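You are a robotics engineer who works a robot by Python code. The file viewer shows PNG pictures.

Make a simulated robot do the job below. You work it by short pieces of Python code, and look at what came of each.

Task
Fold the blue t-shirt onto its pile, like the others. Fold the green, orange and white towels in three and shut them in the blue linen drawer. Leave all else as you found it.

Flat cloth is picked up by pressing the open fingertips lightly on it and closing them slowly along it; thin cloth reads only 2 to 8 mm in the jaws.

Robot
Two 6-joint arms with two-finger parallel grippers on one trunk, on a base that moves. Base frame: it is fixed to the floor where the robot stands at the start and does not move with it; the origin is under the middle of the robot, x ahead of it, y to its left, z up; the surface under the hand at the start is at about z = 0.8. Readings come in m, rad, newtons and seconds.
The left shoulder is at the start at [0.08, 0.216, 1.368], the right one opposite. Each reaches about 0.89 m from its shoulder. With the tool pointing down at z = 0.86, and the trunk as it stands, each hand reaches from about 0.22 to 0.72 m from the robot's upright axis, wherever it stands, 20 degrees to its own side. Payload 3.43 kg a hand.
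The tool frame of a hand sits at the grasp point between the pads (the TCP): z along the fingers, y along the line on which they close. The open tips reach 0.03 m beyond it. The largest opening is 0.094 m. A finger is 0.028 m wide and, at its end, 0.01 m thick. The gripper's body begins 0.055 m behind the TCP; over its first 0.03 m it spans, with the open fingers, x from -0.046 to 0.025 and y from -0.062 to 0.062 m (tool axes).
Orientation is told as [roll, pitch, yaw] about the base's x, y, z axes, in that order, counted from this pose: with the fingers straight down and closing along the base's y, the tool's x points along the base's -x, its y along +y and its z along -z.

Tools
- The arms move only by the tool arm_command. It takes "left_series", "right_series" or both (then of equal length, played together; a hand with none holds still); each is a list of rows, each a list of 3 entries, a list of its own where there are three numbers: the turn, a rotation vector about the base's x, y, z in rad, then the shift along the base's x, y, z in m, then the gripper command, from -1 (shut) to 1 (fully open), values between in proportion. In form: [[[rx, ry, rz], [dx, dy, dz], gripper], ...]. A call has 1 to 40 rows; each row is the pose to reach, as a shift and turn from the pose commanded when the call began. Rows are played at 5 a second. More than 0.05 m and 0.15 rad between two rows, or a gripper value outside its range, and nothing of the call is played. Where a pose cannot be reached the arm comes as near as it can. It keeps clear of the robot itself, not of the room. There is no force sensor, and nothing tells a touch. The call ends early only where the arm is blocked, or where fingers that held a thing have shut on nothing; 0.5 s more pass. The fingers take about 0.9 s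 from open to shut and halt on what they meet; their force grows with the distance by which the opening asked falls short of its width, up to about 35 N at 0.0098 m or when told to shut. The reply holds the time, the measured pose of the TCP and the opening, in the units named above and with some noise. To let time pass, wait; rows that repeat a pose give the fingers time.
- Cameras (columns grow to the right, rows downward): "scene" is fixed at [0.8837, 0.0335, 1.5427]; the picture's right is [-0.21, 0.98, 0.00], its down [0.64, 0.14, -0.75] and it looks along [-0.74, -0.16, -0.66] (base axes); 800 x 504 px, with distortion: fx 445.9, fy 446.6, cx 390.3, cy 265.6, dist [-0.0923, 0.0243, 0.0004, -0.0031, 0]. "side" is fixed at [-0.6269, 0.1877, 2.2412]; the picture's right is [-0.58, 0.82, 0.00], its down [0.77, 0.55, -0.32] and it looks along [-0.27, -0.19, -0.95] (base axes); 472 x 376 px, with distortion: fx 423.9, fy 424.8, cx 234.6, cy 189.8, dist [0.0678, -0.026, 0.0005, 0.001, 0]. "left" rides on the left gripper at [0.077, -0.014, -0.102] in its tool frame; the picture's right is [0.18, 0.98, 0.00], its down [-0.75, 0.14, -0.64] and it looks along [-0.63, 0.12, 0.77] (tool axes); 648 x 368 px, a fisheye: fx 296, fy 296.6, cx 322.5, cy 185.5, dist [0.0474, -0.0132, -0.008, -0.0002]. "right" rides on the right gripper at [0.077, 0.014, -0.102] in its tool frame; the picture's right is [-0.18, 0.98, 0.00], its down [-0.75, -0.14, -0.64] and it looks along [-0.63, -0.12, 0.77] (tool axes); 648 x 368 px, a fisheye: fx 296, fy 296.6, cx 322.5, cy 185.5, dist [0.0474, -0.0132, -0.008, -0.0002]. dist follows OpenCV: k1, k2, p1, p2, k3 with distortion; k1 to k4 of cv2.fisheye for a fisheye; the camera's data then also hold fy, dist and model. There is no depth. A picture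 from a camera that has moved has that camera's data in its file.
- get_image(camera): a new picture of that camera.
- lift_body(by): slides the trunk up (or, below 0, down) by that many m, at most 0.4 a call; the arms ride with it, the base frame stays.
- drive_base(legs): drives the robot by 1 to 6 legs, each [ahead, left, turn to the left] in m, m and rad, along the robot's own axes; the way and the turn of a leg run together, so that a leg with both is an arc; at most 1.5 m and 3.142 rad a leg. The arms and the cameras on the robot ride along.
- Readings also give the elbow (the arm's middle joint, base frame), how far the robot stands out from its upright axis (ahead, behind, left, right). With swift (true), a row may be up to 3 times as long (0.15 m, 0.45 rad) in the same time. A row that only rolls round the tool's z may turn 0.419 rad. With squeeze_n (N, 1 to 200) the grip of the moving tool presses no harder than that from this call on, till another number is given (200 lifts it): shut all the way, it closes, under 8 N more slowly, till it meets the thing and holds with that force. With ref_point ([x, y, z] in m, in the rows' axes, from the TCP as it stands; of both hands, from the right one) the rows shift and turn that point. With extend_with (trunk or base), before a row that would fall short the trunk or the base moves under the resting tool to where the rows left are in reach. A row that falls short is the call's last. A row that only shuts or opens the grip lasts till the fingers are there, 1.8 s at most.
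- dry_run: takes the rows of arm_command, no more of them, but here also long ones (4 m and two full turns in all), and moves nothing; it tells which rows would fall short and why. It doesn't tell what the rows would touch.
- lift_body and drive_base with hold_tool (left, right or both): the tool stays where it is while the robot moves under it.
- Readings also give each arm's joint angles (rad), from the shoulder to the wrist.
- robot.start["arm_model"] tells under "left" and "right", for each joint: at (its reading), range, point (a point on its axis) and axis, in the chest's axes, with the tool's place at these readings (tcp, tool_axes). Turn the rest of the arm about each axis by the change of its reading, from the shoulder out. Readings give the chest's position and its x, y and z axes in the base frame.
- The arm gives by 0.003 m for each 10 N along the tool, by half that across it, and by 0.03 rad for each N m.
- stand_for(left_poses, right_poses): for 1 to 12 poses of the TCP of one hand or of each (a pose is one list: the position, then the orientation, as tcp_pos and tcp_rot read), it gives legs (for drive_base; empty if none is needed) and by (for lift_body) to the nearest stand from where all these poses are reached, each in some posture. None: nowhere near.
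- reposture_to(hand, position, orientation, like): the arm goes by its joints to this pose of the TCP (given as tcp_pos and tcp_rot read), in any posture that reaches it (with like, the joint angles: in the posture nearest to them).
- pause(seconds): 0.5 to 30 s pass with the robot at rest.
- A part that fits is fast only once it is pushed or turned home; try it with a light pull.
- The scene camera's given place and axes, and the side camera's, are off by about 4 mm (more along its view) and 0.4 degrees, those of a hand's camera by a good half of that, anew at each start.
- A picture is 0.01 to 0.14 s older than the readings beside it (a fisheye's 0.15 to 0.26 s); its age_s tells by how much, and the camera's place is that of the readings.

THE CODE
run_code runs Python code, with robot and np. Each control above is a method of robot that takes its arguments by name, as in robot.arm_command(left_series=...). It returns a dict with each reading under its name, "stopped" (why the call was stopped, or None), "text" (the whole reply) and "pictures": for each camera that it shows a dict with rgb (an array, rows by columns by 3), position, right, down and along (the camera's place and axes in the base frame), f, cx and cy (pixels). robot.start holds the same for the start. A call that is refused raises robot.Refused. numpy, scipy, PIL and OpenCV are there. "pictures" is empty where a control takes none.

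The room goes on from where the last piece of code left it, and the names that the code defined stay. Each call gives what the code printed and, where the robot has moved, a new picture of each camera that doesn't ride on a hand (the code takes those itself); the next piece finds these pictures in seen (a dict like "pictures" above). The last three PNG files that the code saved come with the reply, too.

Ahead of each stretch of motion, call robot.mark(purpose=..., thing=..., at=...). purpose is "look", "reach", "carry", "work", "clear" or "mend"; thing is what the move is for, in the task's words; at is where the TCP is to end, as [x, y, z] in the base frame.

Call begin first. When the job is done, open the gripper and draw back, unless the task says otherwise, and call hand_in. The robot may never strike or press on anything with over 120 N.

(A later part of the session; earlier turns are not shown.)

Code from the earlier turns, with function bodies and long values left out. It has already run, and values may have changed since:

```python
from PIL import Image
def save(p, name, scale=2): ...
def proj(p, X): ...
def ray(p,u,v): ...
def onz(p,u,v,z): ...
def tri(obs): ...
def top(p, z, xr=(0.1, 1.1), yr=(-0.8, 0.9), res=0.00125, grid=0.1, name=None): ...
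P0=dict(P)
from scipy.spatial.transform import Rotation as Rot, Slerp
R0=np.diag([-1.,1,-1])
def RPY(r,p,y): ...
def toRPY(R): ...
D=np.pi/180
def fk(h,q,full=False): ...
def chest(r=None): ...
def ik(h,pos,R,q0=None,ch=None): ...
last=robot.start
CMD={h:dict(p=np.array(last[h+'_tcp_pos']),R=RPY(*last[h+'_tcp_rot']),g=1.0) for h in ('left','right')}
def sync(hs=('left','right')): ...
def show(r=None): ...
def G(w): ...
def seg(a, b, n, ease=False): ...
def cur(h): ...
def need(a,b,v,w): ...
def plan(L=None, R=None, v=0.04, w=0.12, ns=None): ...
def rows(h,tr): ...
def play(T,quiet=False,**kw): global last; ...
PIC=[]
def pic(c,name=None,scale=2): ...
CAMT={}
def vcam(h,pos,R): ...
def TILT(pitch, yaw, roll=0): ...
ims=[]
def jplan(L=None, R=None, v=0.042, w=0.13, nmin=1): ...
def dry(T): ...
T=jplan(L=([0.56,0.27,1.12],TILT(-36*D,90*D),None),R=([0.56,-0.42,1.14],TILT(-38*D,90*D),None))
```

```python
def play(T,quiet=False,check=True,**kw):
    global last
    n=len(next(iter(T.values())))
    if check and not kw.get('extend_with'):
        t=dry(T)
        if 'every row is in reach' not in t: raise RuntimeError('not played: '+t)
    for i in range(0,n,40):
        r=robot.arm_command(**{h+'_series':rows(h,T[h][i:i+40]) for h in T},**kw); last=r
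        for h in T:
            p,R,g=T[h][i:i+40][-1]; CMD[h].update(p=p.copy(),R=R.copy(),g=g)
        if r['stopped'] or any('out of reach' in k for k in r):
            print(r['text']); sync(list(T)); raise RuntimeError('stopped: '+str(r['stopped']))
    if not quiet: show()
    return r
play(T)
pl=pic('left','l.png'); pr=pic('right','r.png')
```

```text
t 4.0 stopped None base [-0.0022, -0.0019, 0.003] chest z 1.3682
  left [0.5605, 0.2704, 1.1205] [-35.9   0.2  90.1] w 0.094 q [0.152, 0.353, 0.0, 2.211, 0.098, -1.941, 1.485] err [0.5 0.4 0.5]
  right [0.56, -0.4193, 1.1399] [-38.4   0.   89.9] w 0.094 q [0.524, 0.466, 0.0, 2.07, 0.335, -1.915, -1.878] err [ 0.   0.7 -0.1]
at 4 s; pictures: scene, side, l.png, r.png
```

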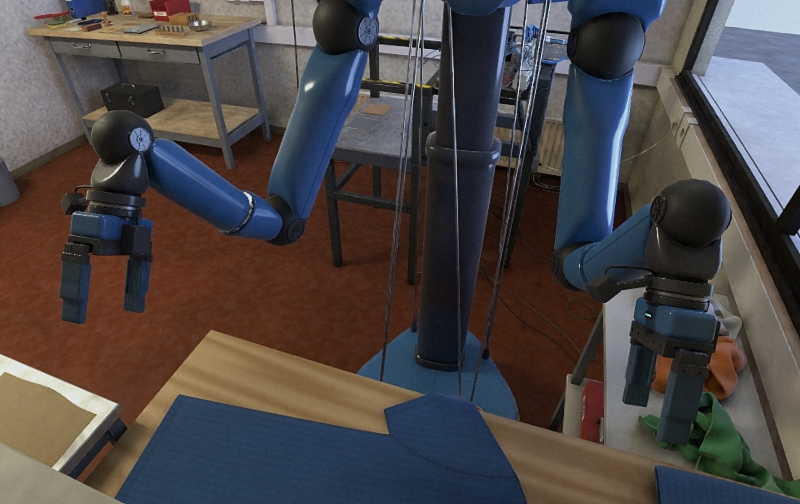

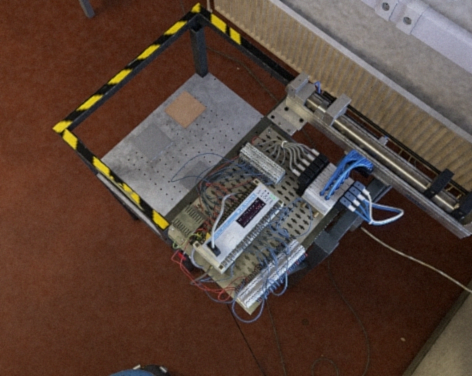

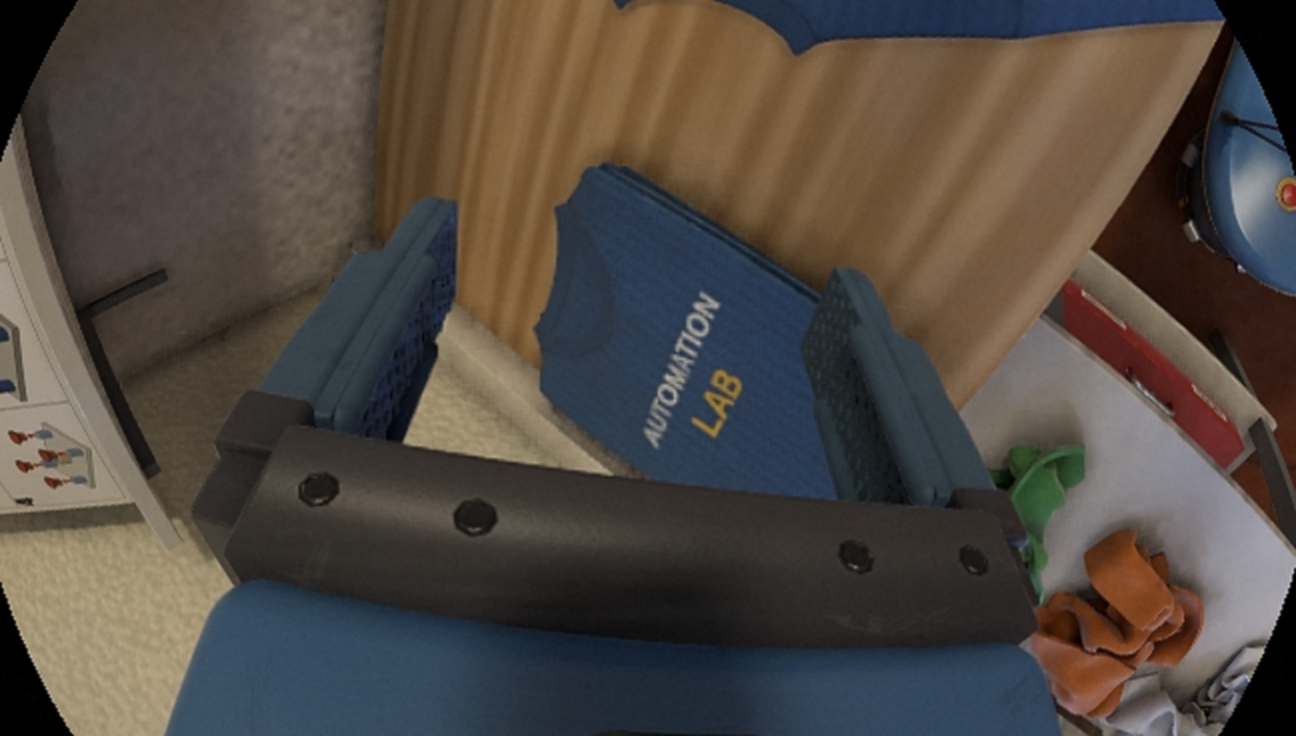

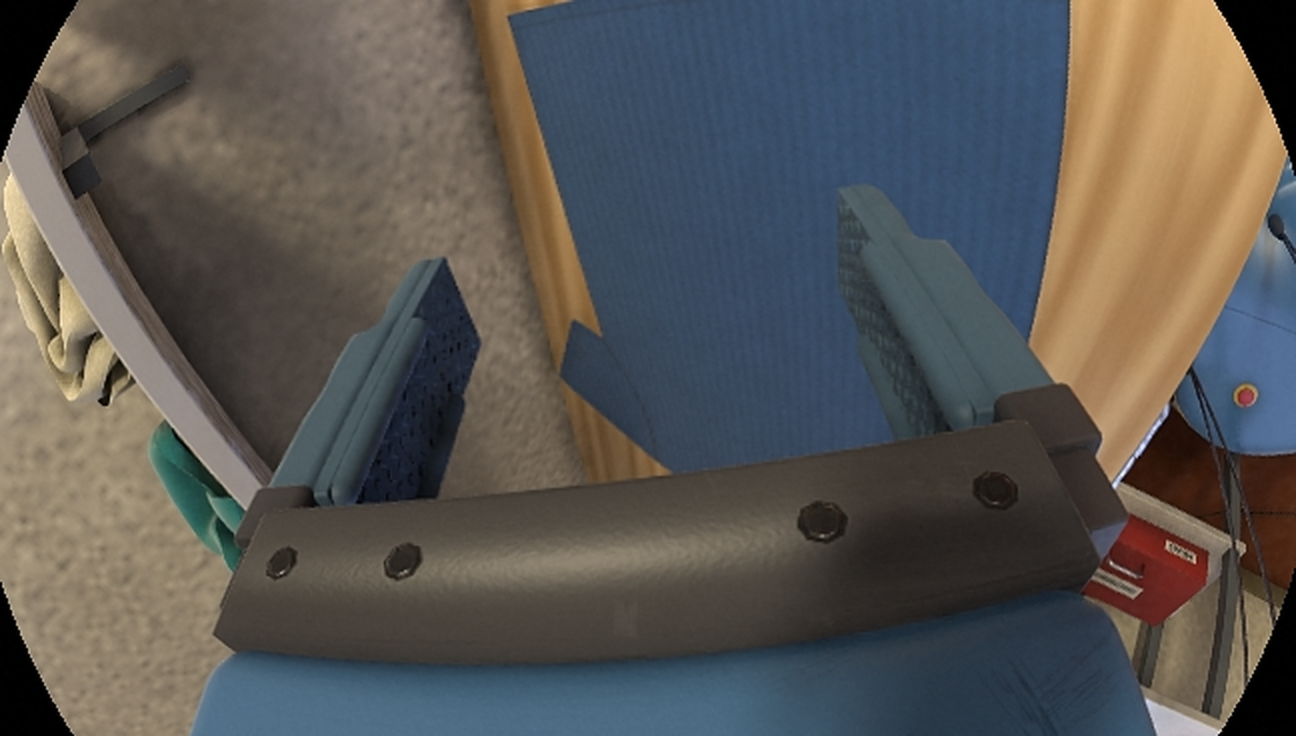

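```python
L1,R1=pl,pr
top(L1,0.8,xr=(0.2,1.3),yr=(-0.1,0.9),res=0.001,name='a.png'); top(R1,0.8,xr=(0.2,1.3),yr=(-0.6,0.4),res=0.001,name='b.png')
S0=P0['scene']
# shirt features for the table height
print('armpit',tri([(S0,777/2,869/2),(P0['left'],158/2,262/2),(PIC[1],1210/2,160/2)]))
print('cuff corner',tri([(S0,768/2,818/2),(P0['left'],107/2,172/2),(PIC[1],1228/2,77/2)]))
print('hem corner',tri([(S0,358/2,789/2),(P0['right'],180/2,133/2)]))
print('collar near',tri([(PIC[0],577/2,412/2),(L1,800/2,55/2)]))
print('cart corner',tri([(P0['left'],1000/2,198/2),(PIC[0],975/2,203/2)]))
print('pile L of LAB',tri([(P0['left'],1108/2,590/2),(L1,711/2,437/2)]))
```

```text
armpit (array([ 0.49117242, -0.05011939,  0.8028072 ]), [array([ 1.1, -3.6]), array([ 1.3, -1.8]), array([-4.5,  3.4])])
cuff corner (array([ 0.44519356, -0.07053673,  0.80282809]), [array([ 0.1, -2.3]), array([ 1.2, -2.6]), array([-2.6,  3.6])])
hem corner (array([ 0.49813084, -0.47370396,  0.7926579 ]), [array([-1.1, -1.4]), array([ 3.7, -0.6])])
collar near (array([0.66462983, 0.2410634 , 0.80127775]), [array([0.3, 0.1]), array([ 0. , -0.3])])
cart corner (array([0.42574322, 0.3697018 , 0.71544796]), [array([ 0.6, -0.2]), array([-0.6, -0.1])])
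pile L of LAB (array([0.62103929, 0.54933682, 0.84822093]), [array([ 1.3, -0.1]), array([-0.2, -1.2])])
at 4 s; pictures: a.png, b.png
```

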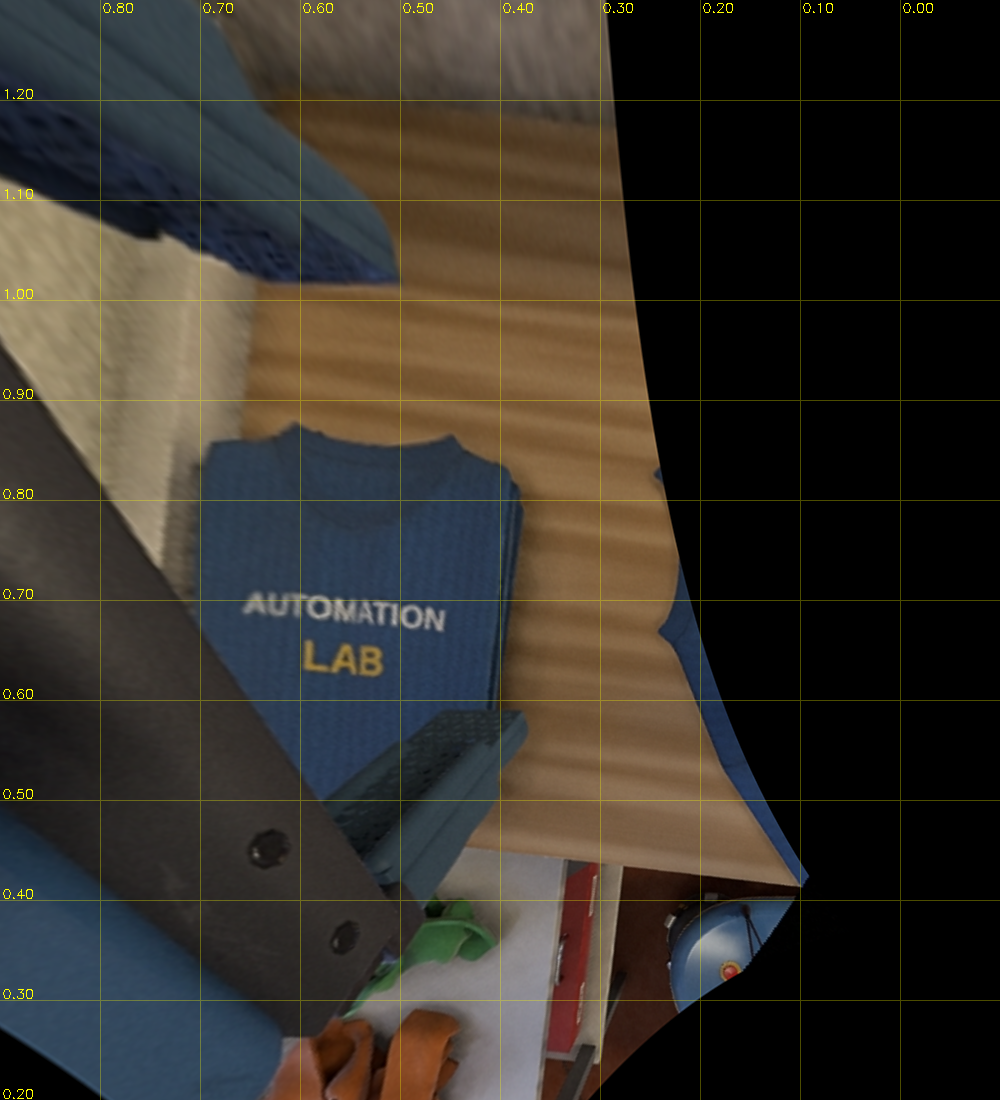

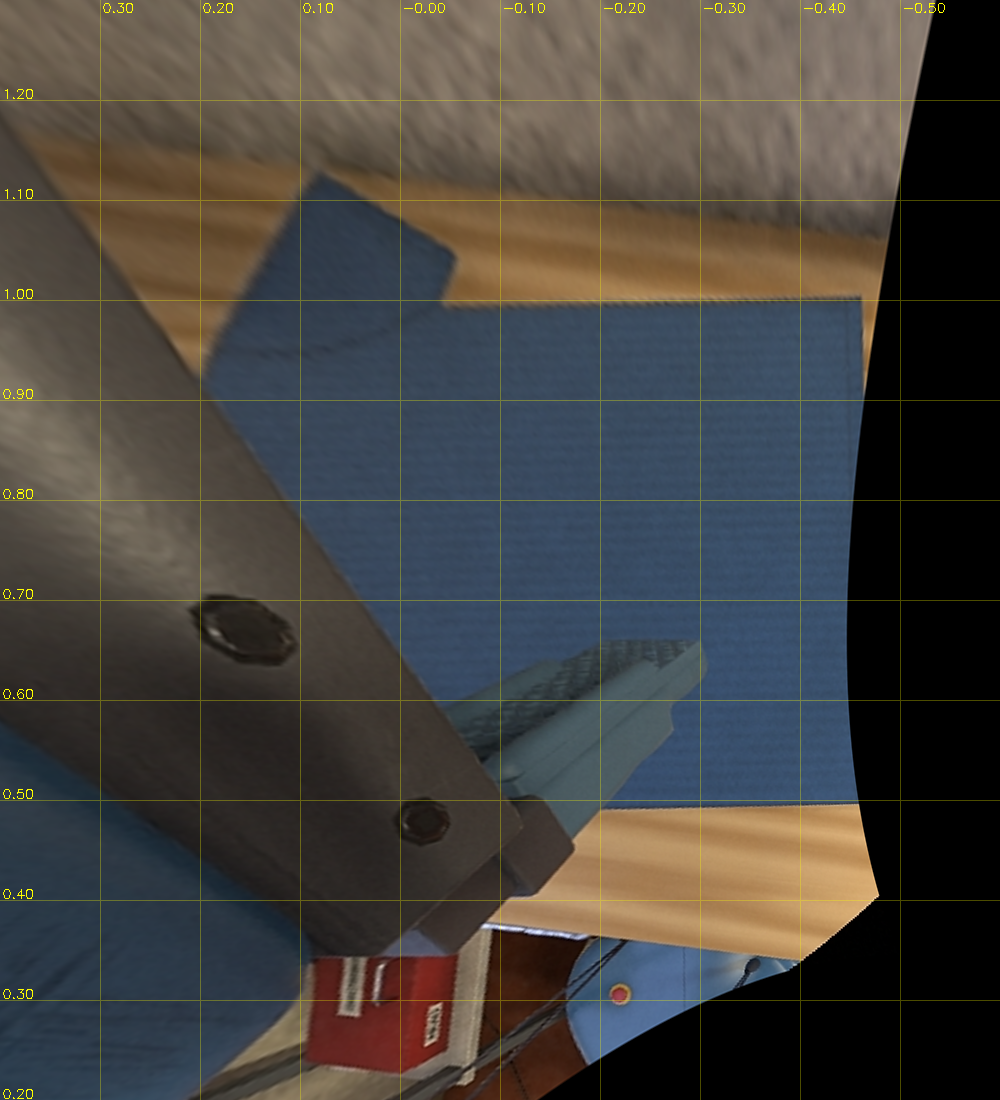

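```python
top(L1,0.846,xr=(0.4,0.95),yr=(0.3,0.8),res=0.0006,grid=0.05,name='a.png')
top(P0['left'],0.846,xr=(0.4,0.95),yr=(0.3,0.8),res=0.0006,grid=0.05,name='b.png')
def plane(p,a,b):
    n=np.cross(ray(p,*a),ray(p,*b)); n/=np.linalg.norm(n); return n,n@np.asarray(p['position'])
n1,d1=plane(S0,(2,443),(115,502))
for u,v in [(5/2,160/2),(60/2,270/2),(150/2,400/2),(240/2,505/2)]:
    d=ray(R1,u,v); o=R1['position']; t=(d1-n1@o)/(n1@d); print('right shelf top edge',np.round(o+t*d,3))
print('table corner',onz(S0,211,330,0.8), onz(P0['left'],1272/2,435/2,0.8))
for u,v in [(760/2,762/2),(1000/2,832/2),(1300/2,918/2)]: print('front',onz(S0,u,v,0.8))
for u,v in [(470/2,5/2),(520/2,230/2),(585/2,475/2)]: print('back',onz(R1,u,v,0.8))
for u,v in [(388/2,5/2),(378/2,120/2),(373/2,235/2)]: print('back',onz(L1,u,v,0.8))
for u,v in [(10/2,130/2),(60/2,330/2),(172/2,545/2),(165/2,275/2),(90/2,312/2),(155/2,470/2)]: print('left shelf ray',np.round(ray(L1,u,v),3))
print(L1['position'],R1['position'])
```

```text
right shelf top edge [ 0.764 -0.522  1.244]
right shelf top edge [ 0.772 -0.469  1.245]
right shelf top edge [ 0.783 -0.392  1.245]
right shelf top edge [ 0.795 -0.307  1.245]
table corner [ 0.34005036 -0.48433721  0.8       ] [0.49059145 0.70187087 0.8       ]
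front [ 0.38941974 -0.09113885  0.8       ]
front [0.42038015 0.14411471 0.8       ]
front [0.45778104 0.41034754 0.8       ]
back [ 1.0600385  -0.48112743  0.8       ]
back [ 1.09860928 -0.18669986  0.8       ]
back [1.16566521 0.35569097 0.8       ]
back [1.1695944  0.29112903 0.8       ]
back [1.18789414 0.44372465 0.8       ]
back [1.21343068 0.62616122 0.8       ]
left shelf ray [0.98  0.191 0.047]
left shelf ray [0.881 0.469 0.055]
left shelf ray [0.664 0.747 0.045]
left shelf ray [ 0.877  0.462 -0.13 ]
left shelf ray [0.884 0.467 0.   ]
left shelf ray [0.74  0.672 0.009]
[0.5127 0.1944 1.212 ] [ 0.4847 -0.4969  1.2101]
at 4 s; pictures: a.png, b.png
```

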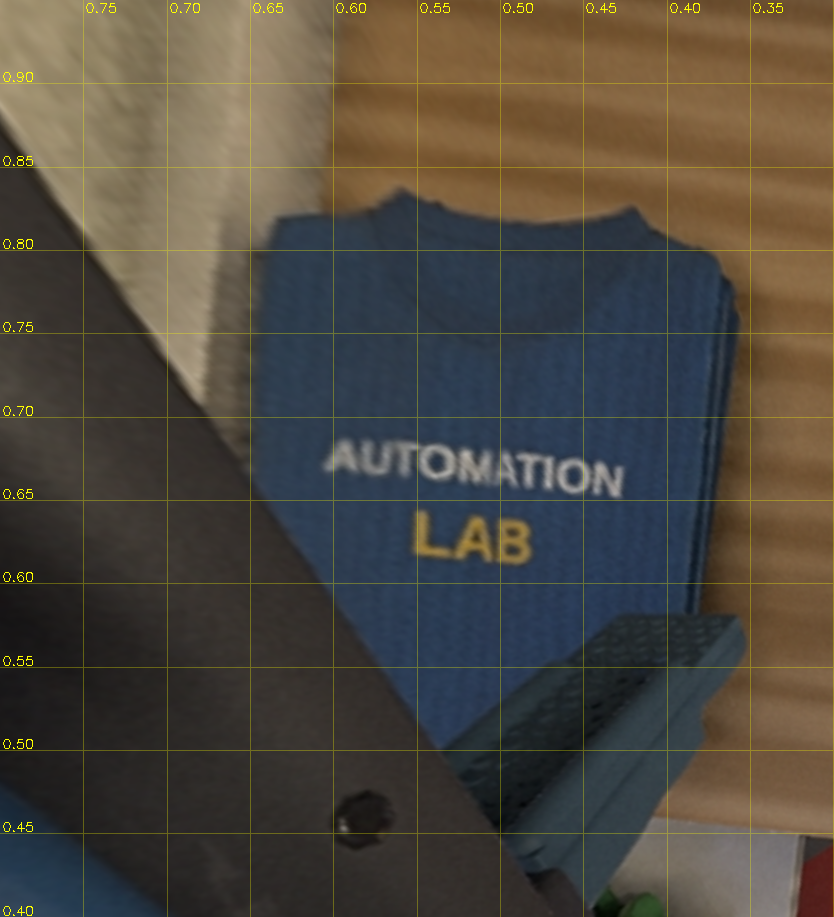

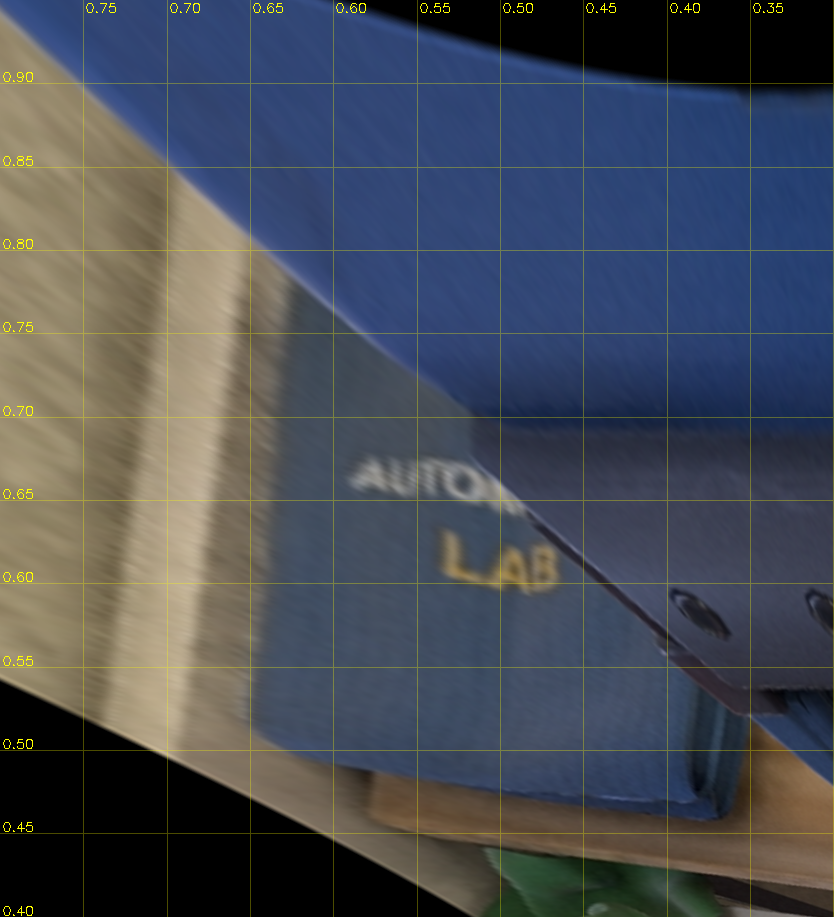

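```python
TA=-7.35*D
U=np.array([np.cos(TA),np.sin(TA),0]); V=np.array([-np.sin(TA),np.cos(TA),0]); Z=np.array([0,0,1.])
def uv(p): p=np.asarray(p); return np.round([p[:2]@U[:2],p[:2]@V[:2]],4)
def W(u,v,z): return u*U+v*V+z*Z
Y90=TILT(0,90*D)
for h,p,R in [('left',[0.47,0.04,0.83],Y90),('left',[0.33,0.04,0.85],Y90),('left',[0.38,0.04,0.93],TILT(-10*D,90*D)),('left',[0.47,0.04,0.96],TILT(-15*D,90*D)),('left',[0.60,0.04,0.845],Y90),('left',[0.66,0.04,0.845],TILT(-10*D,90*D)),
              ('right',[0.54,-0.445,0.83],Y90),('right',[0.40,-0.445,0.85],Y90),('right',[0.47,-0.445,0.90],Y90),('right',[0.58,-0.445,0.845],Y90)]:
    q,e=ik(h,p,R); print(h,p,np.round(q,2),round(e,4))
T=jplan(L=([0.449,0.04,0.875],Y90,G(0.046)),R=([0.523,-0.447,0.875],Y90,G(0.040)),v=0.035)
print(len(T['left']))
robot.mark(purpose='reach',thing='blue t-shirt, near sleeve and hem corner',at=[0.449,0.04,0.83])
play(T)
pl=pic('left','l.png'); pr=pic('right','r.png')
```

```text
left [0.47, 0.04, 0.83] [-0.42  0.2   0.    1.53  0.   -1.73  1.99] 0.0
left [0.33, 0.04, 0.85] [-0.61 -0.13  0.    1.98  0.   -1.85  2.18] 0.0
left [0.38, 0.04, 0.93] [-0.59 -0.04  0.    2.13 -0.1  -1.95  2.11] 0.0
left [0.47, 0.04, 0.96] [-0.48  0.16  0.    1.99 -0.13 -1.91  1.99] 0.0
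left [0.6, 0.04, 0.845] [-0.33  0.59  0.    0.98  0.   -1.57  1.9 ] 0.0
left [0.66, 0.04, 0.845] [-0.31  0.69  0.    0.79 -0.06 -1.31  1.89] 0.0
right [0.54, -0.445, 0.83] [ 0.46  0.46  0.    1.14 -0.   -1.61 -2.03] 0.0
right [0.4, -0.445, 0.85] [ 0.62  0.11  0.    1.71 -0.   -1.82 -2.19] 0.0
right [0.47, -0.445, 0.9] [ 0.53  0.3   0.    1.62 -0.   -1.92 -2.1 ] 0.0
right [0.58, -0.445, 0.845] [ 0.43  0.59  0.    0.98 -0.   -1.57 -2.  ] 0.0
11
t 6.7 stopped None base [-0.0022, -0.0019, 0.003] chest z 1.3682
  left [0.449, 0.0395, 0.8744] [ 0.1  0.2 90.1] w 0.046 q [-0.443, 0.162, 0.0, 1.723, 0.005, -1.885, 2.018] err [ 0.  -0.5 -0.6]
  right [0.523, -0.4467, 0.8744] [-0.3 -0.2 89.9] w 0.0402 q [0.482, 0.415, 0.0, 1.36, 0.005, -1.772, -2.051] err [ 0.   0.3 -0.6]
at 7 s; pictures: scene, side, l.png, r.png
```

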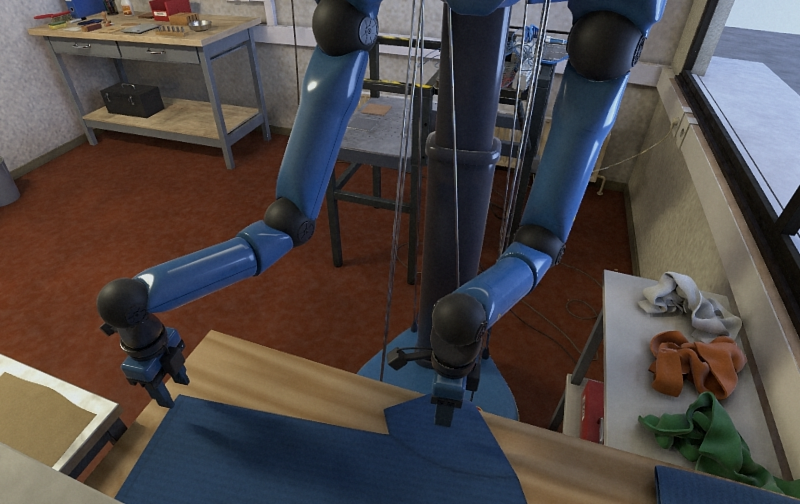

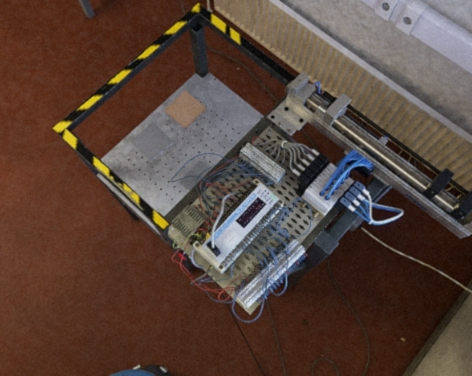

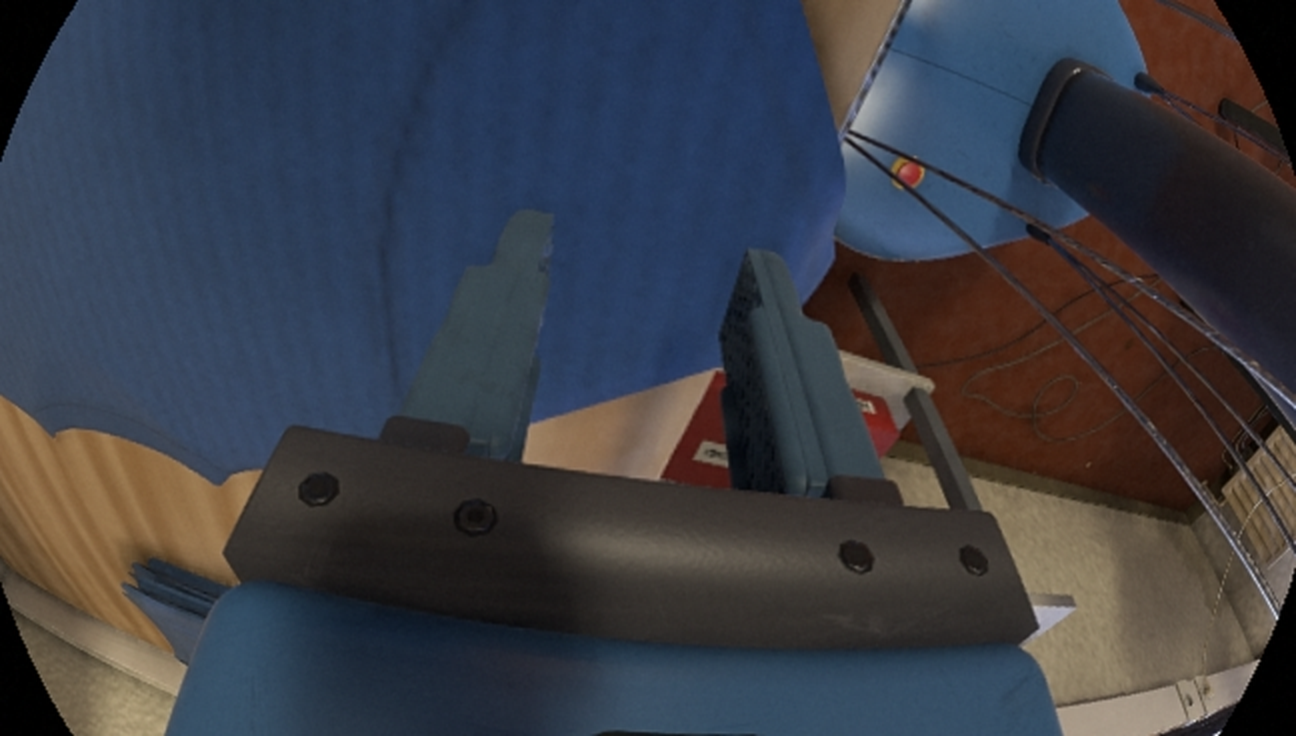

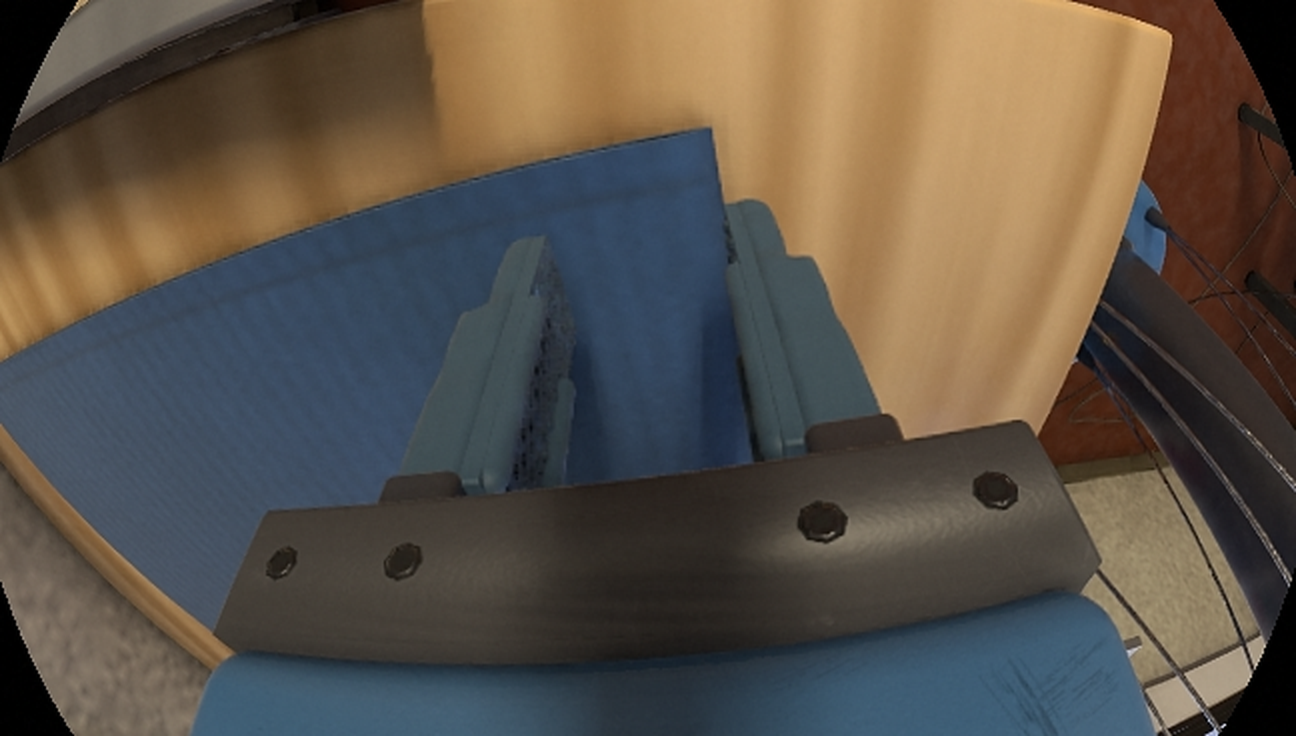

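```python
print('hem corner',tri([(pr,711/2,128/2),(P0['right'],180/2,133/2)]))
print('hem corner 3',tri([(pr,711/2,128/2),(P0['right'],180/2,133/2),(S0,358/2,789/2)]))
print('collar near',tri([(PIC[0],577/2,412/2),(L1,800/2,55/2),(pl,221/2,485/2)]))
print('collar far',tri([(L1,621/2,11/2),(pl,55/2,436/2)]))
print(onz(pr,711/2,128/2,0.802))
# cable anchors
print('anchor rear-left',tri([(S0,970/2,715/2),(pl,1030/2,230/2)]))
print('estop',tri([(L1,1290/2,193/2),(pl,908/2,173/2),(R1,1246/2,396/2)]))
top(pl,0.802,xr=(0.3,0.9),yr=(-0.15,0.35),res=0.0006,grid=0.05,name='a.png')
top(pr,0.802,xr=(0.3,0.9),yr=(-0.6,-0.2),res=0.0006,grid=0.05,name='b.png')
```

```text
hem corner (array([ 0.49766306, -0.46958344,  0.80175347]), [array([ 1.8, -0.4]), array([0.5, 1. ])])
hem corner 3 (array([ 0.49905757, -0.46925633,  0.79773654]), [array([-1.1, -1.4]), array([4. , 0.7]), array([-0.2, -2.1])])
collar near (array([0.66479941, 0.24152833, 0.79887715]), [array([ 1., -1.]), array([ 0.4, -0. ]), array([-1.8,  0.5])])
collar far (array([0.82887608, 0.25020311, 0.79093888]), [array([0.5, 0.5]), array([-0.7, -0.2])])
[ 0.49875726 -0.46959395  0.802     ]
anchor rear-left (array([-0.0989492 ,  0.15533327,  0.32449203]), [array([-0.4, -2.2]), array([-2.5, -0.5])])
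estop (array([0.08048897, 0.13951484, 0.27251065]), [array([1.8, 2.8]), array([ 0.1, -2.4]), array([-1.9, -0.3])])
at 7 s; pictures: a.png, b.png
```

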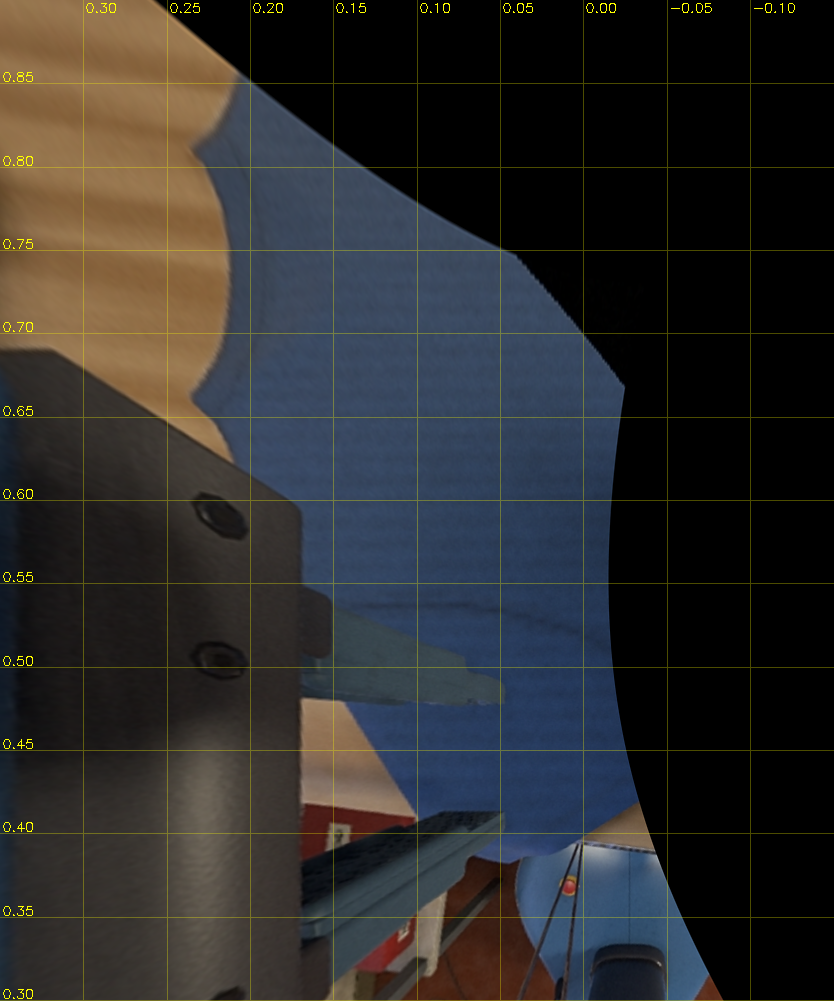

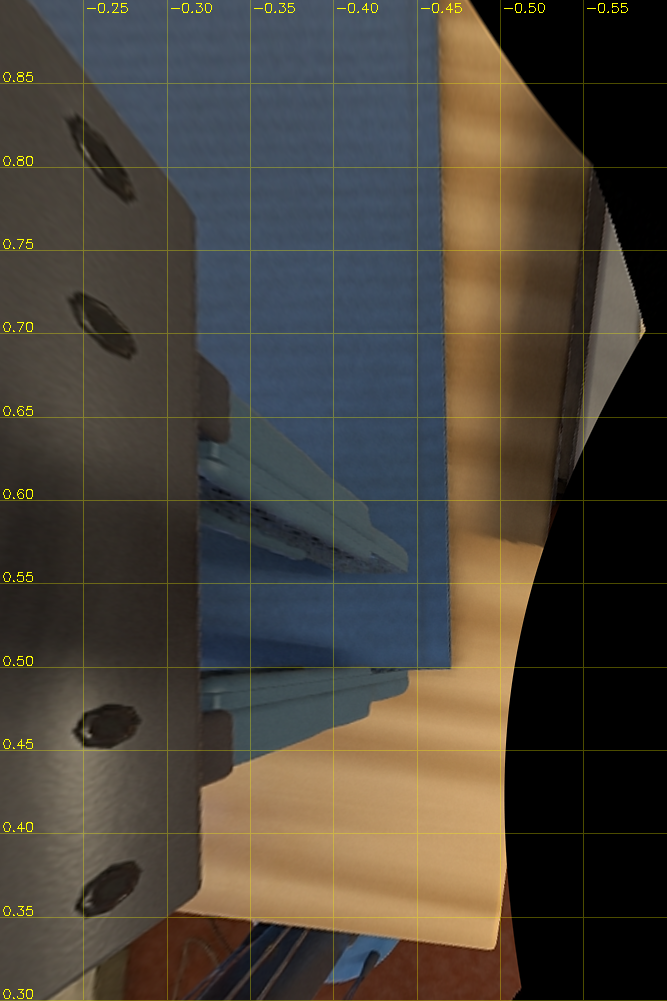

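```python
T=plan(L=[([0.449,0.04,0.838],None,None),([0.449,0.04,0.829],None,None)],R=[([0.526,-0.449,0.838],None,None),([0.526,-0.449,0.829],None,None)],v=[0.02,0.005])
play(T)
pl=pic('left','l.png'); pr=pic('right','r.png')
```

```text
t 8.0 stopped None base [-0.0022, -0.0019, 0.003] chest z 1.3685
  left [0.4492, 0.0399, 0.8322] [-0.1  0.2 90.1] w 0.0464 q [-0.443, 0.15, 0.0, 1.604, 0.003, -1.752, 2.016] err [ 0.2 -0.1  3.2]
  right [0.5263, -0.4486, 0.8326] [-0.8  0.  89.9] w 0.0402 q [0.483, 0.424, 0.0, 1.211, 0.007, -1.625, -2.053] err [0.3 0.4 3.6]
at 8 s; pictures: scene, side, l.png, r.png
```

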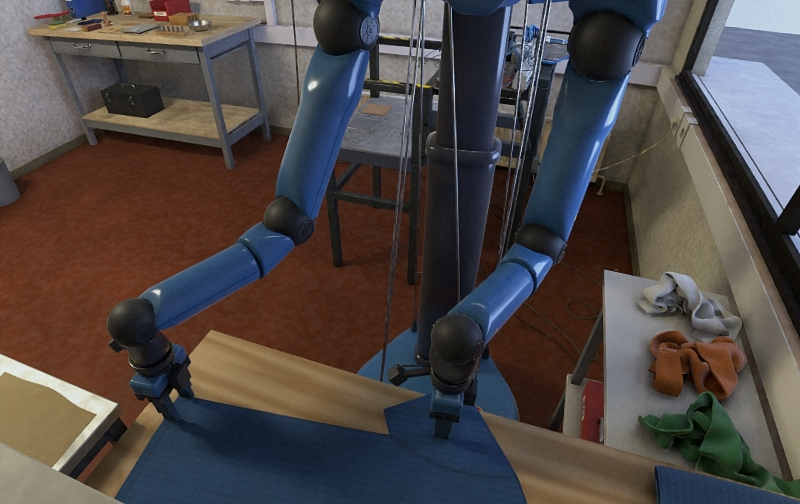

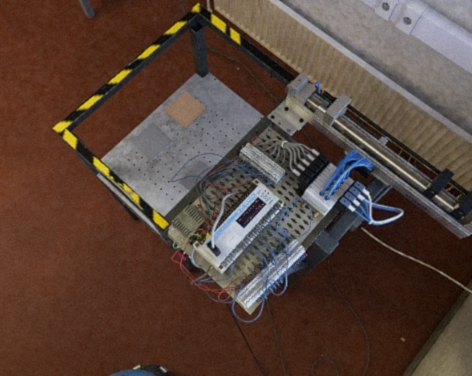

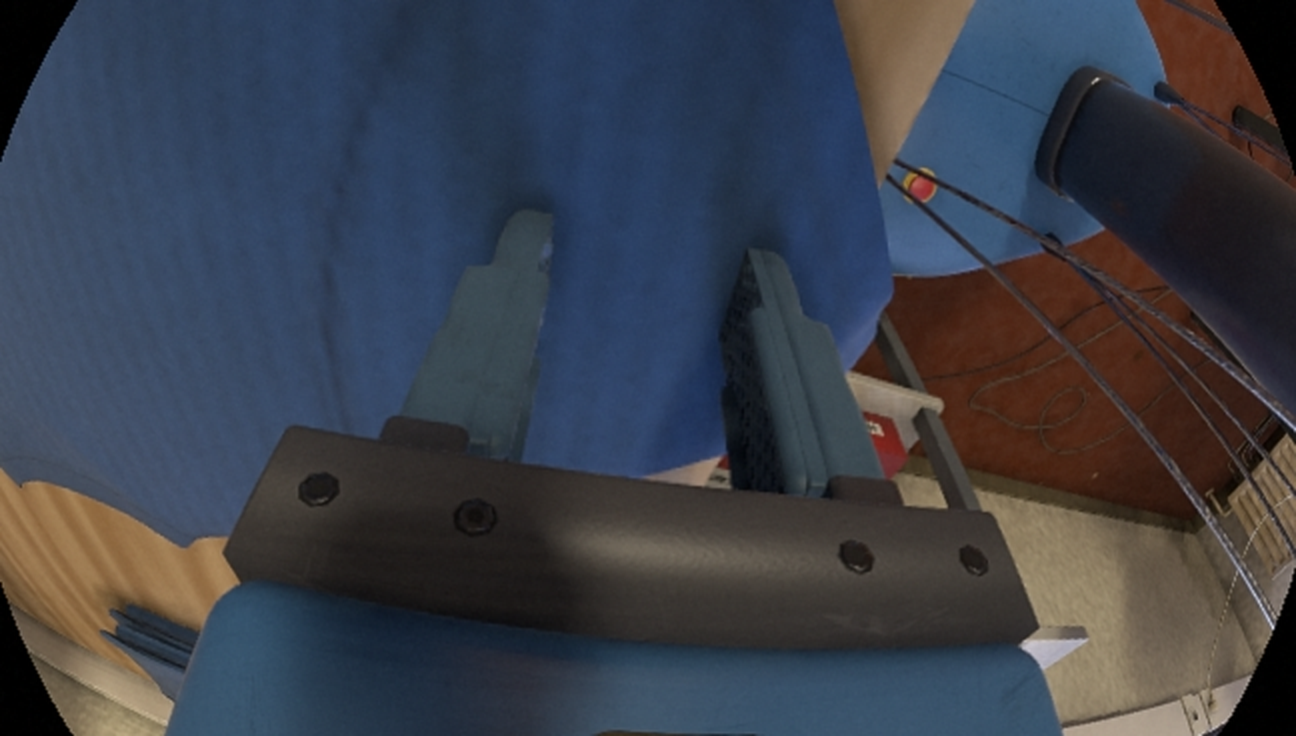

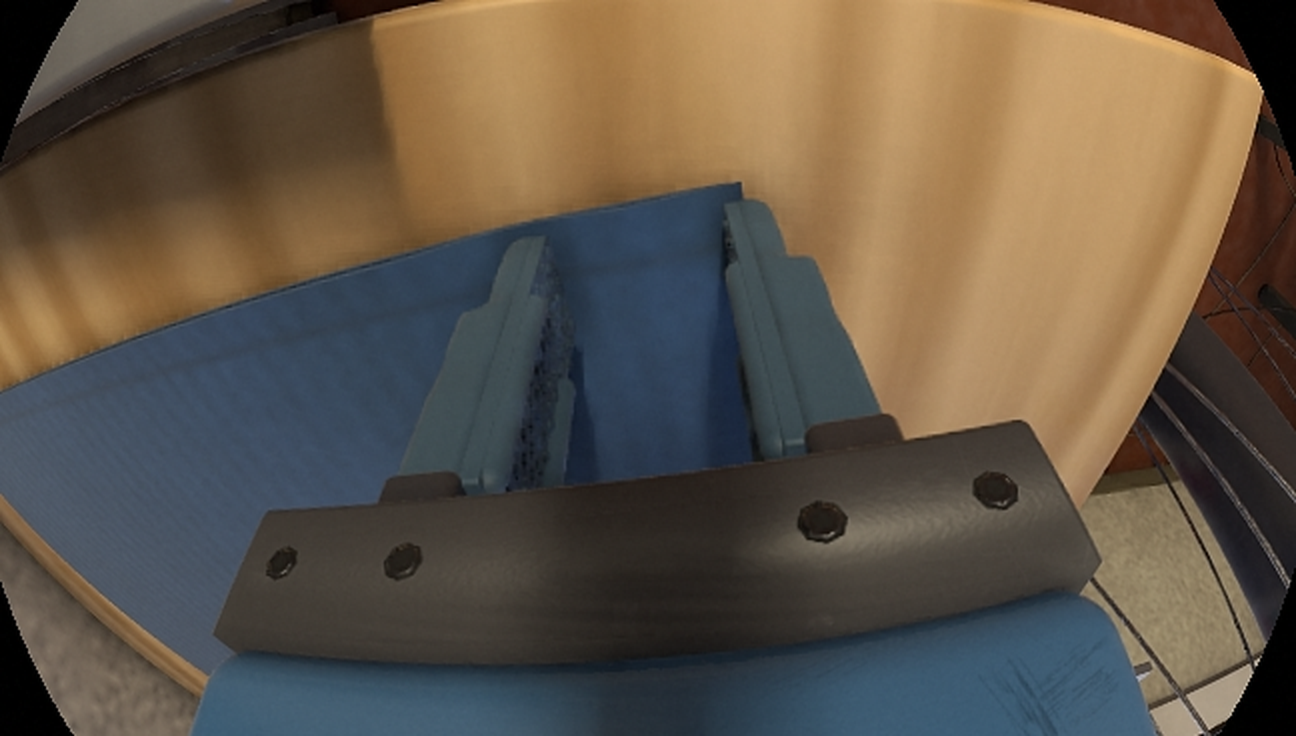

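```python
ZC=0.8324
T=plan(L=[([0.449+0.020,0.04,0.8305],None,-1),(None,None,None)],R=[([0.526+0.017,-0.449,0.8305],None,-1),(None,None,None)],ns=[7,1])
play(T)
pl=pic('left','l.png'); pr=pic('right','r.png')
```

```text
t 9.7 stopped None base [-0.0022, -0.0019, 0.003] chest z 1.3682
  left [0.4687, 0.0396, 0.8324] [ 0.   0.3 90. ] w 0.0035 q [-0.422, 0.199, 0.0, 1.541, 0.005, -1.738, 1.995] err [-0.3 -0.4  1.9]
  right [0.543, -0.4491, 0.8329] [-0.1  0.2 89.7] w 0.0043 q [0.466, 0.48, 0.0, 1.126, -0.002, -1.602, -2.033] err [ 0.  -0.1  2.4]
at 10 s; pictures: scene, side, l.png, r.png
```

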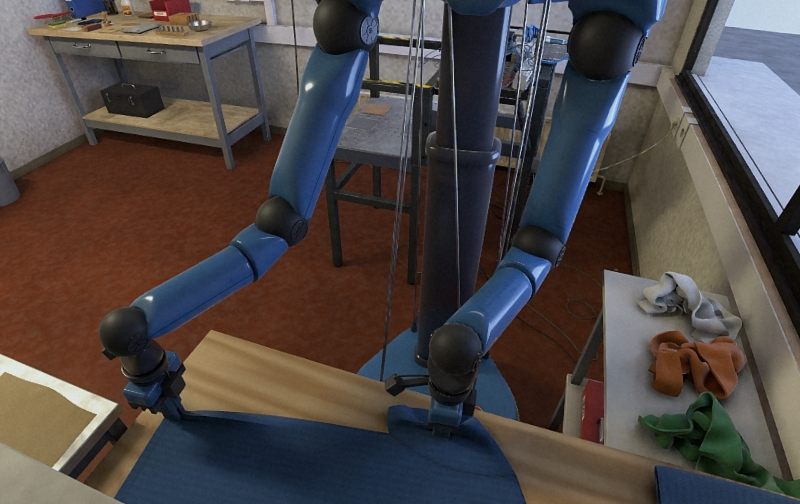

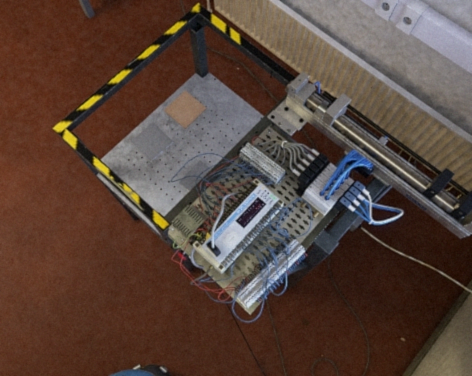

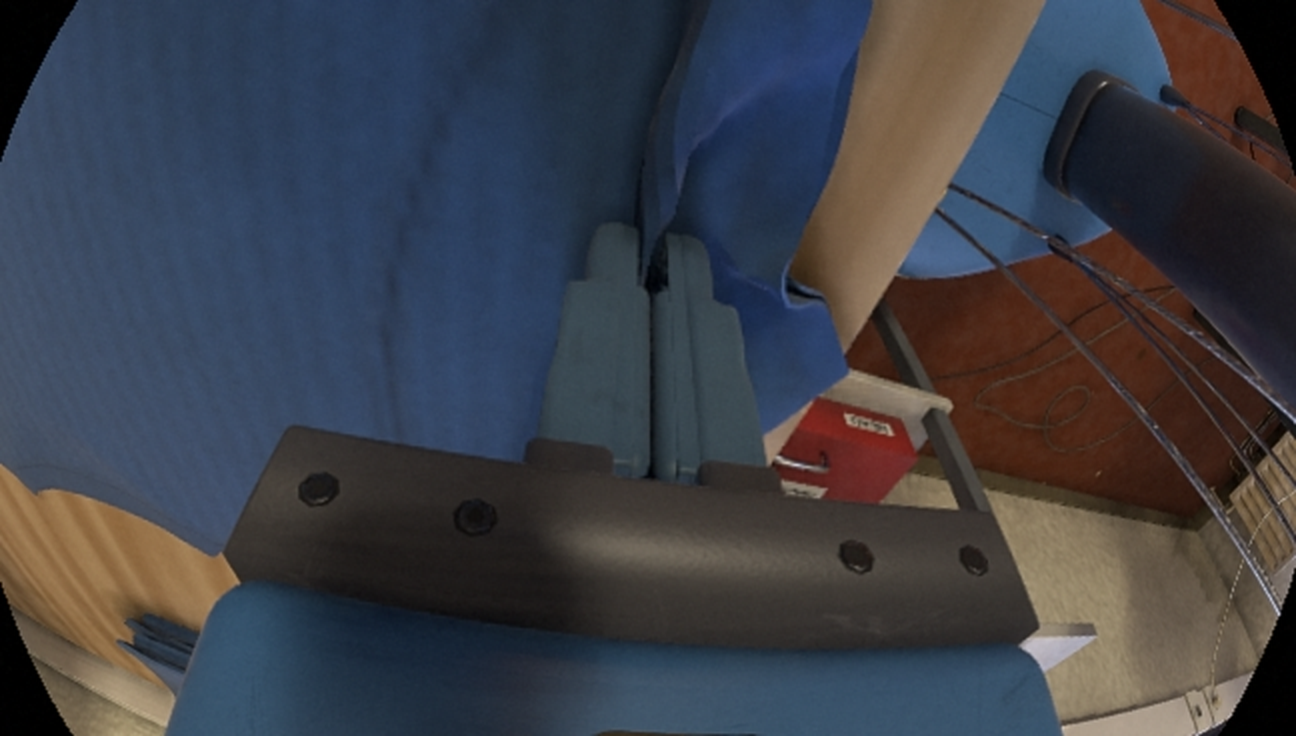

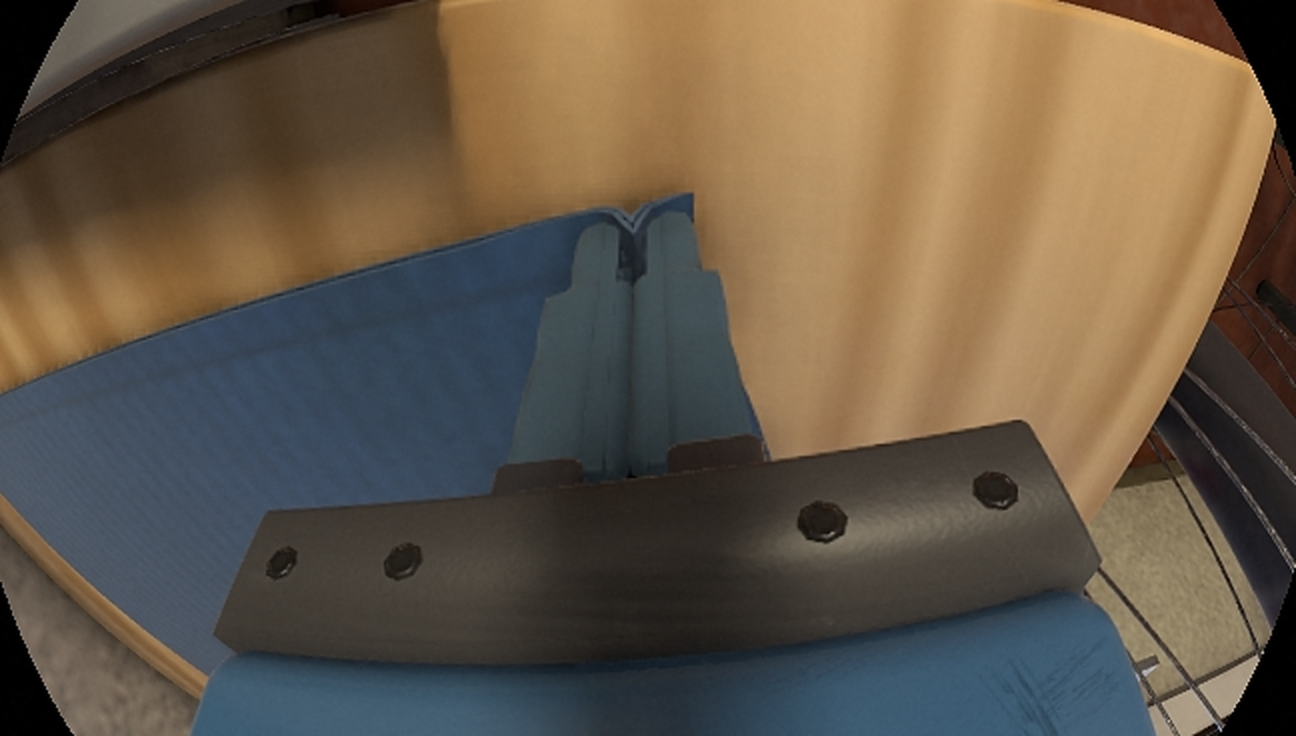

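```python
DR=0.135
robot.mark(purpose='work',thing='blue t-shirt: draw it nearer and fold the near side in',at=[0.469-DR,0.04,0.845])
T=plan(L=[([0.460,0.04,0.842],None,None),([0.469-DR,0.04,0.845],None,None)],R=[([0.534,-0.449,0.842],None,None),([0.543-DR,-0.449,0.845],None,None)],v=[0.02,0.022])
play(T)
pl=pic('left','l.png'); pr=pic('right','r.png'); ps=pic('scene')
top(ps,0.802,xr=(0.2,0.8),yr=(-0.6,0.5),res=0.0008,grid=0.05,name='a.png')
```

```text
t 11.7 stopped None base [-0.0022, -0.0019, 0.003] chest z 1.3682
  left [0.3338, 0.0403, 0.8456] [ 0.   0.3 90.1] w 0.0035 q [-0.602, -0.124, 0.0, 1.957, 0.003, -1.831, 2.175] err [-0.2  0.3  0.6]
  right [0.4077, -0.4481, 0.8451] [-0.1  0.1 89.8] w 0.0043 q [0.616, 0.131, 0.0, 1.67, 0.0, -1.798, -2.185] err [-0.3  0.9  0.1]
at 13 s; pictures: scene, side, l.png, r.png, a.png
```

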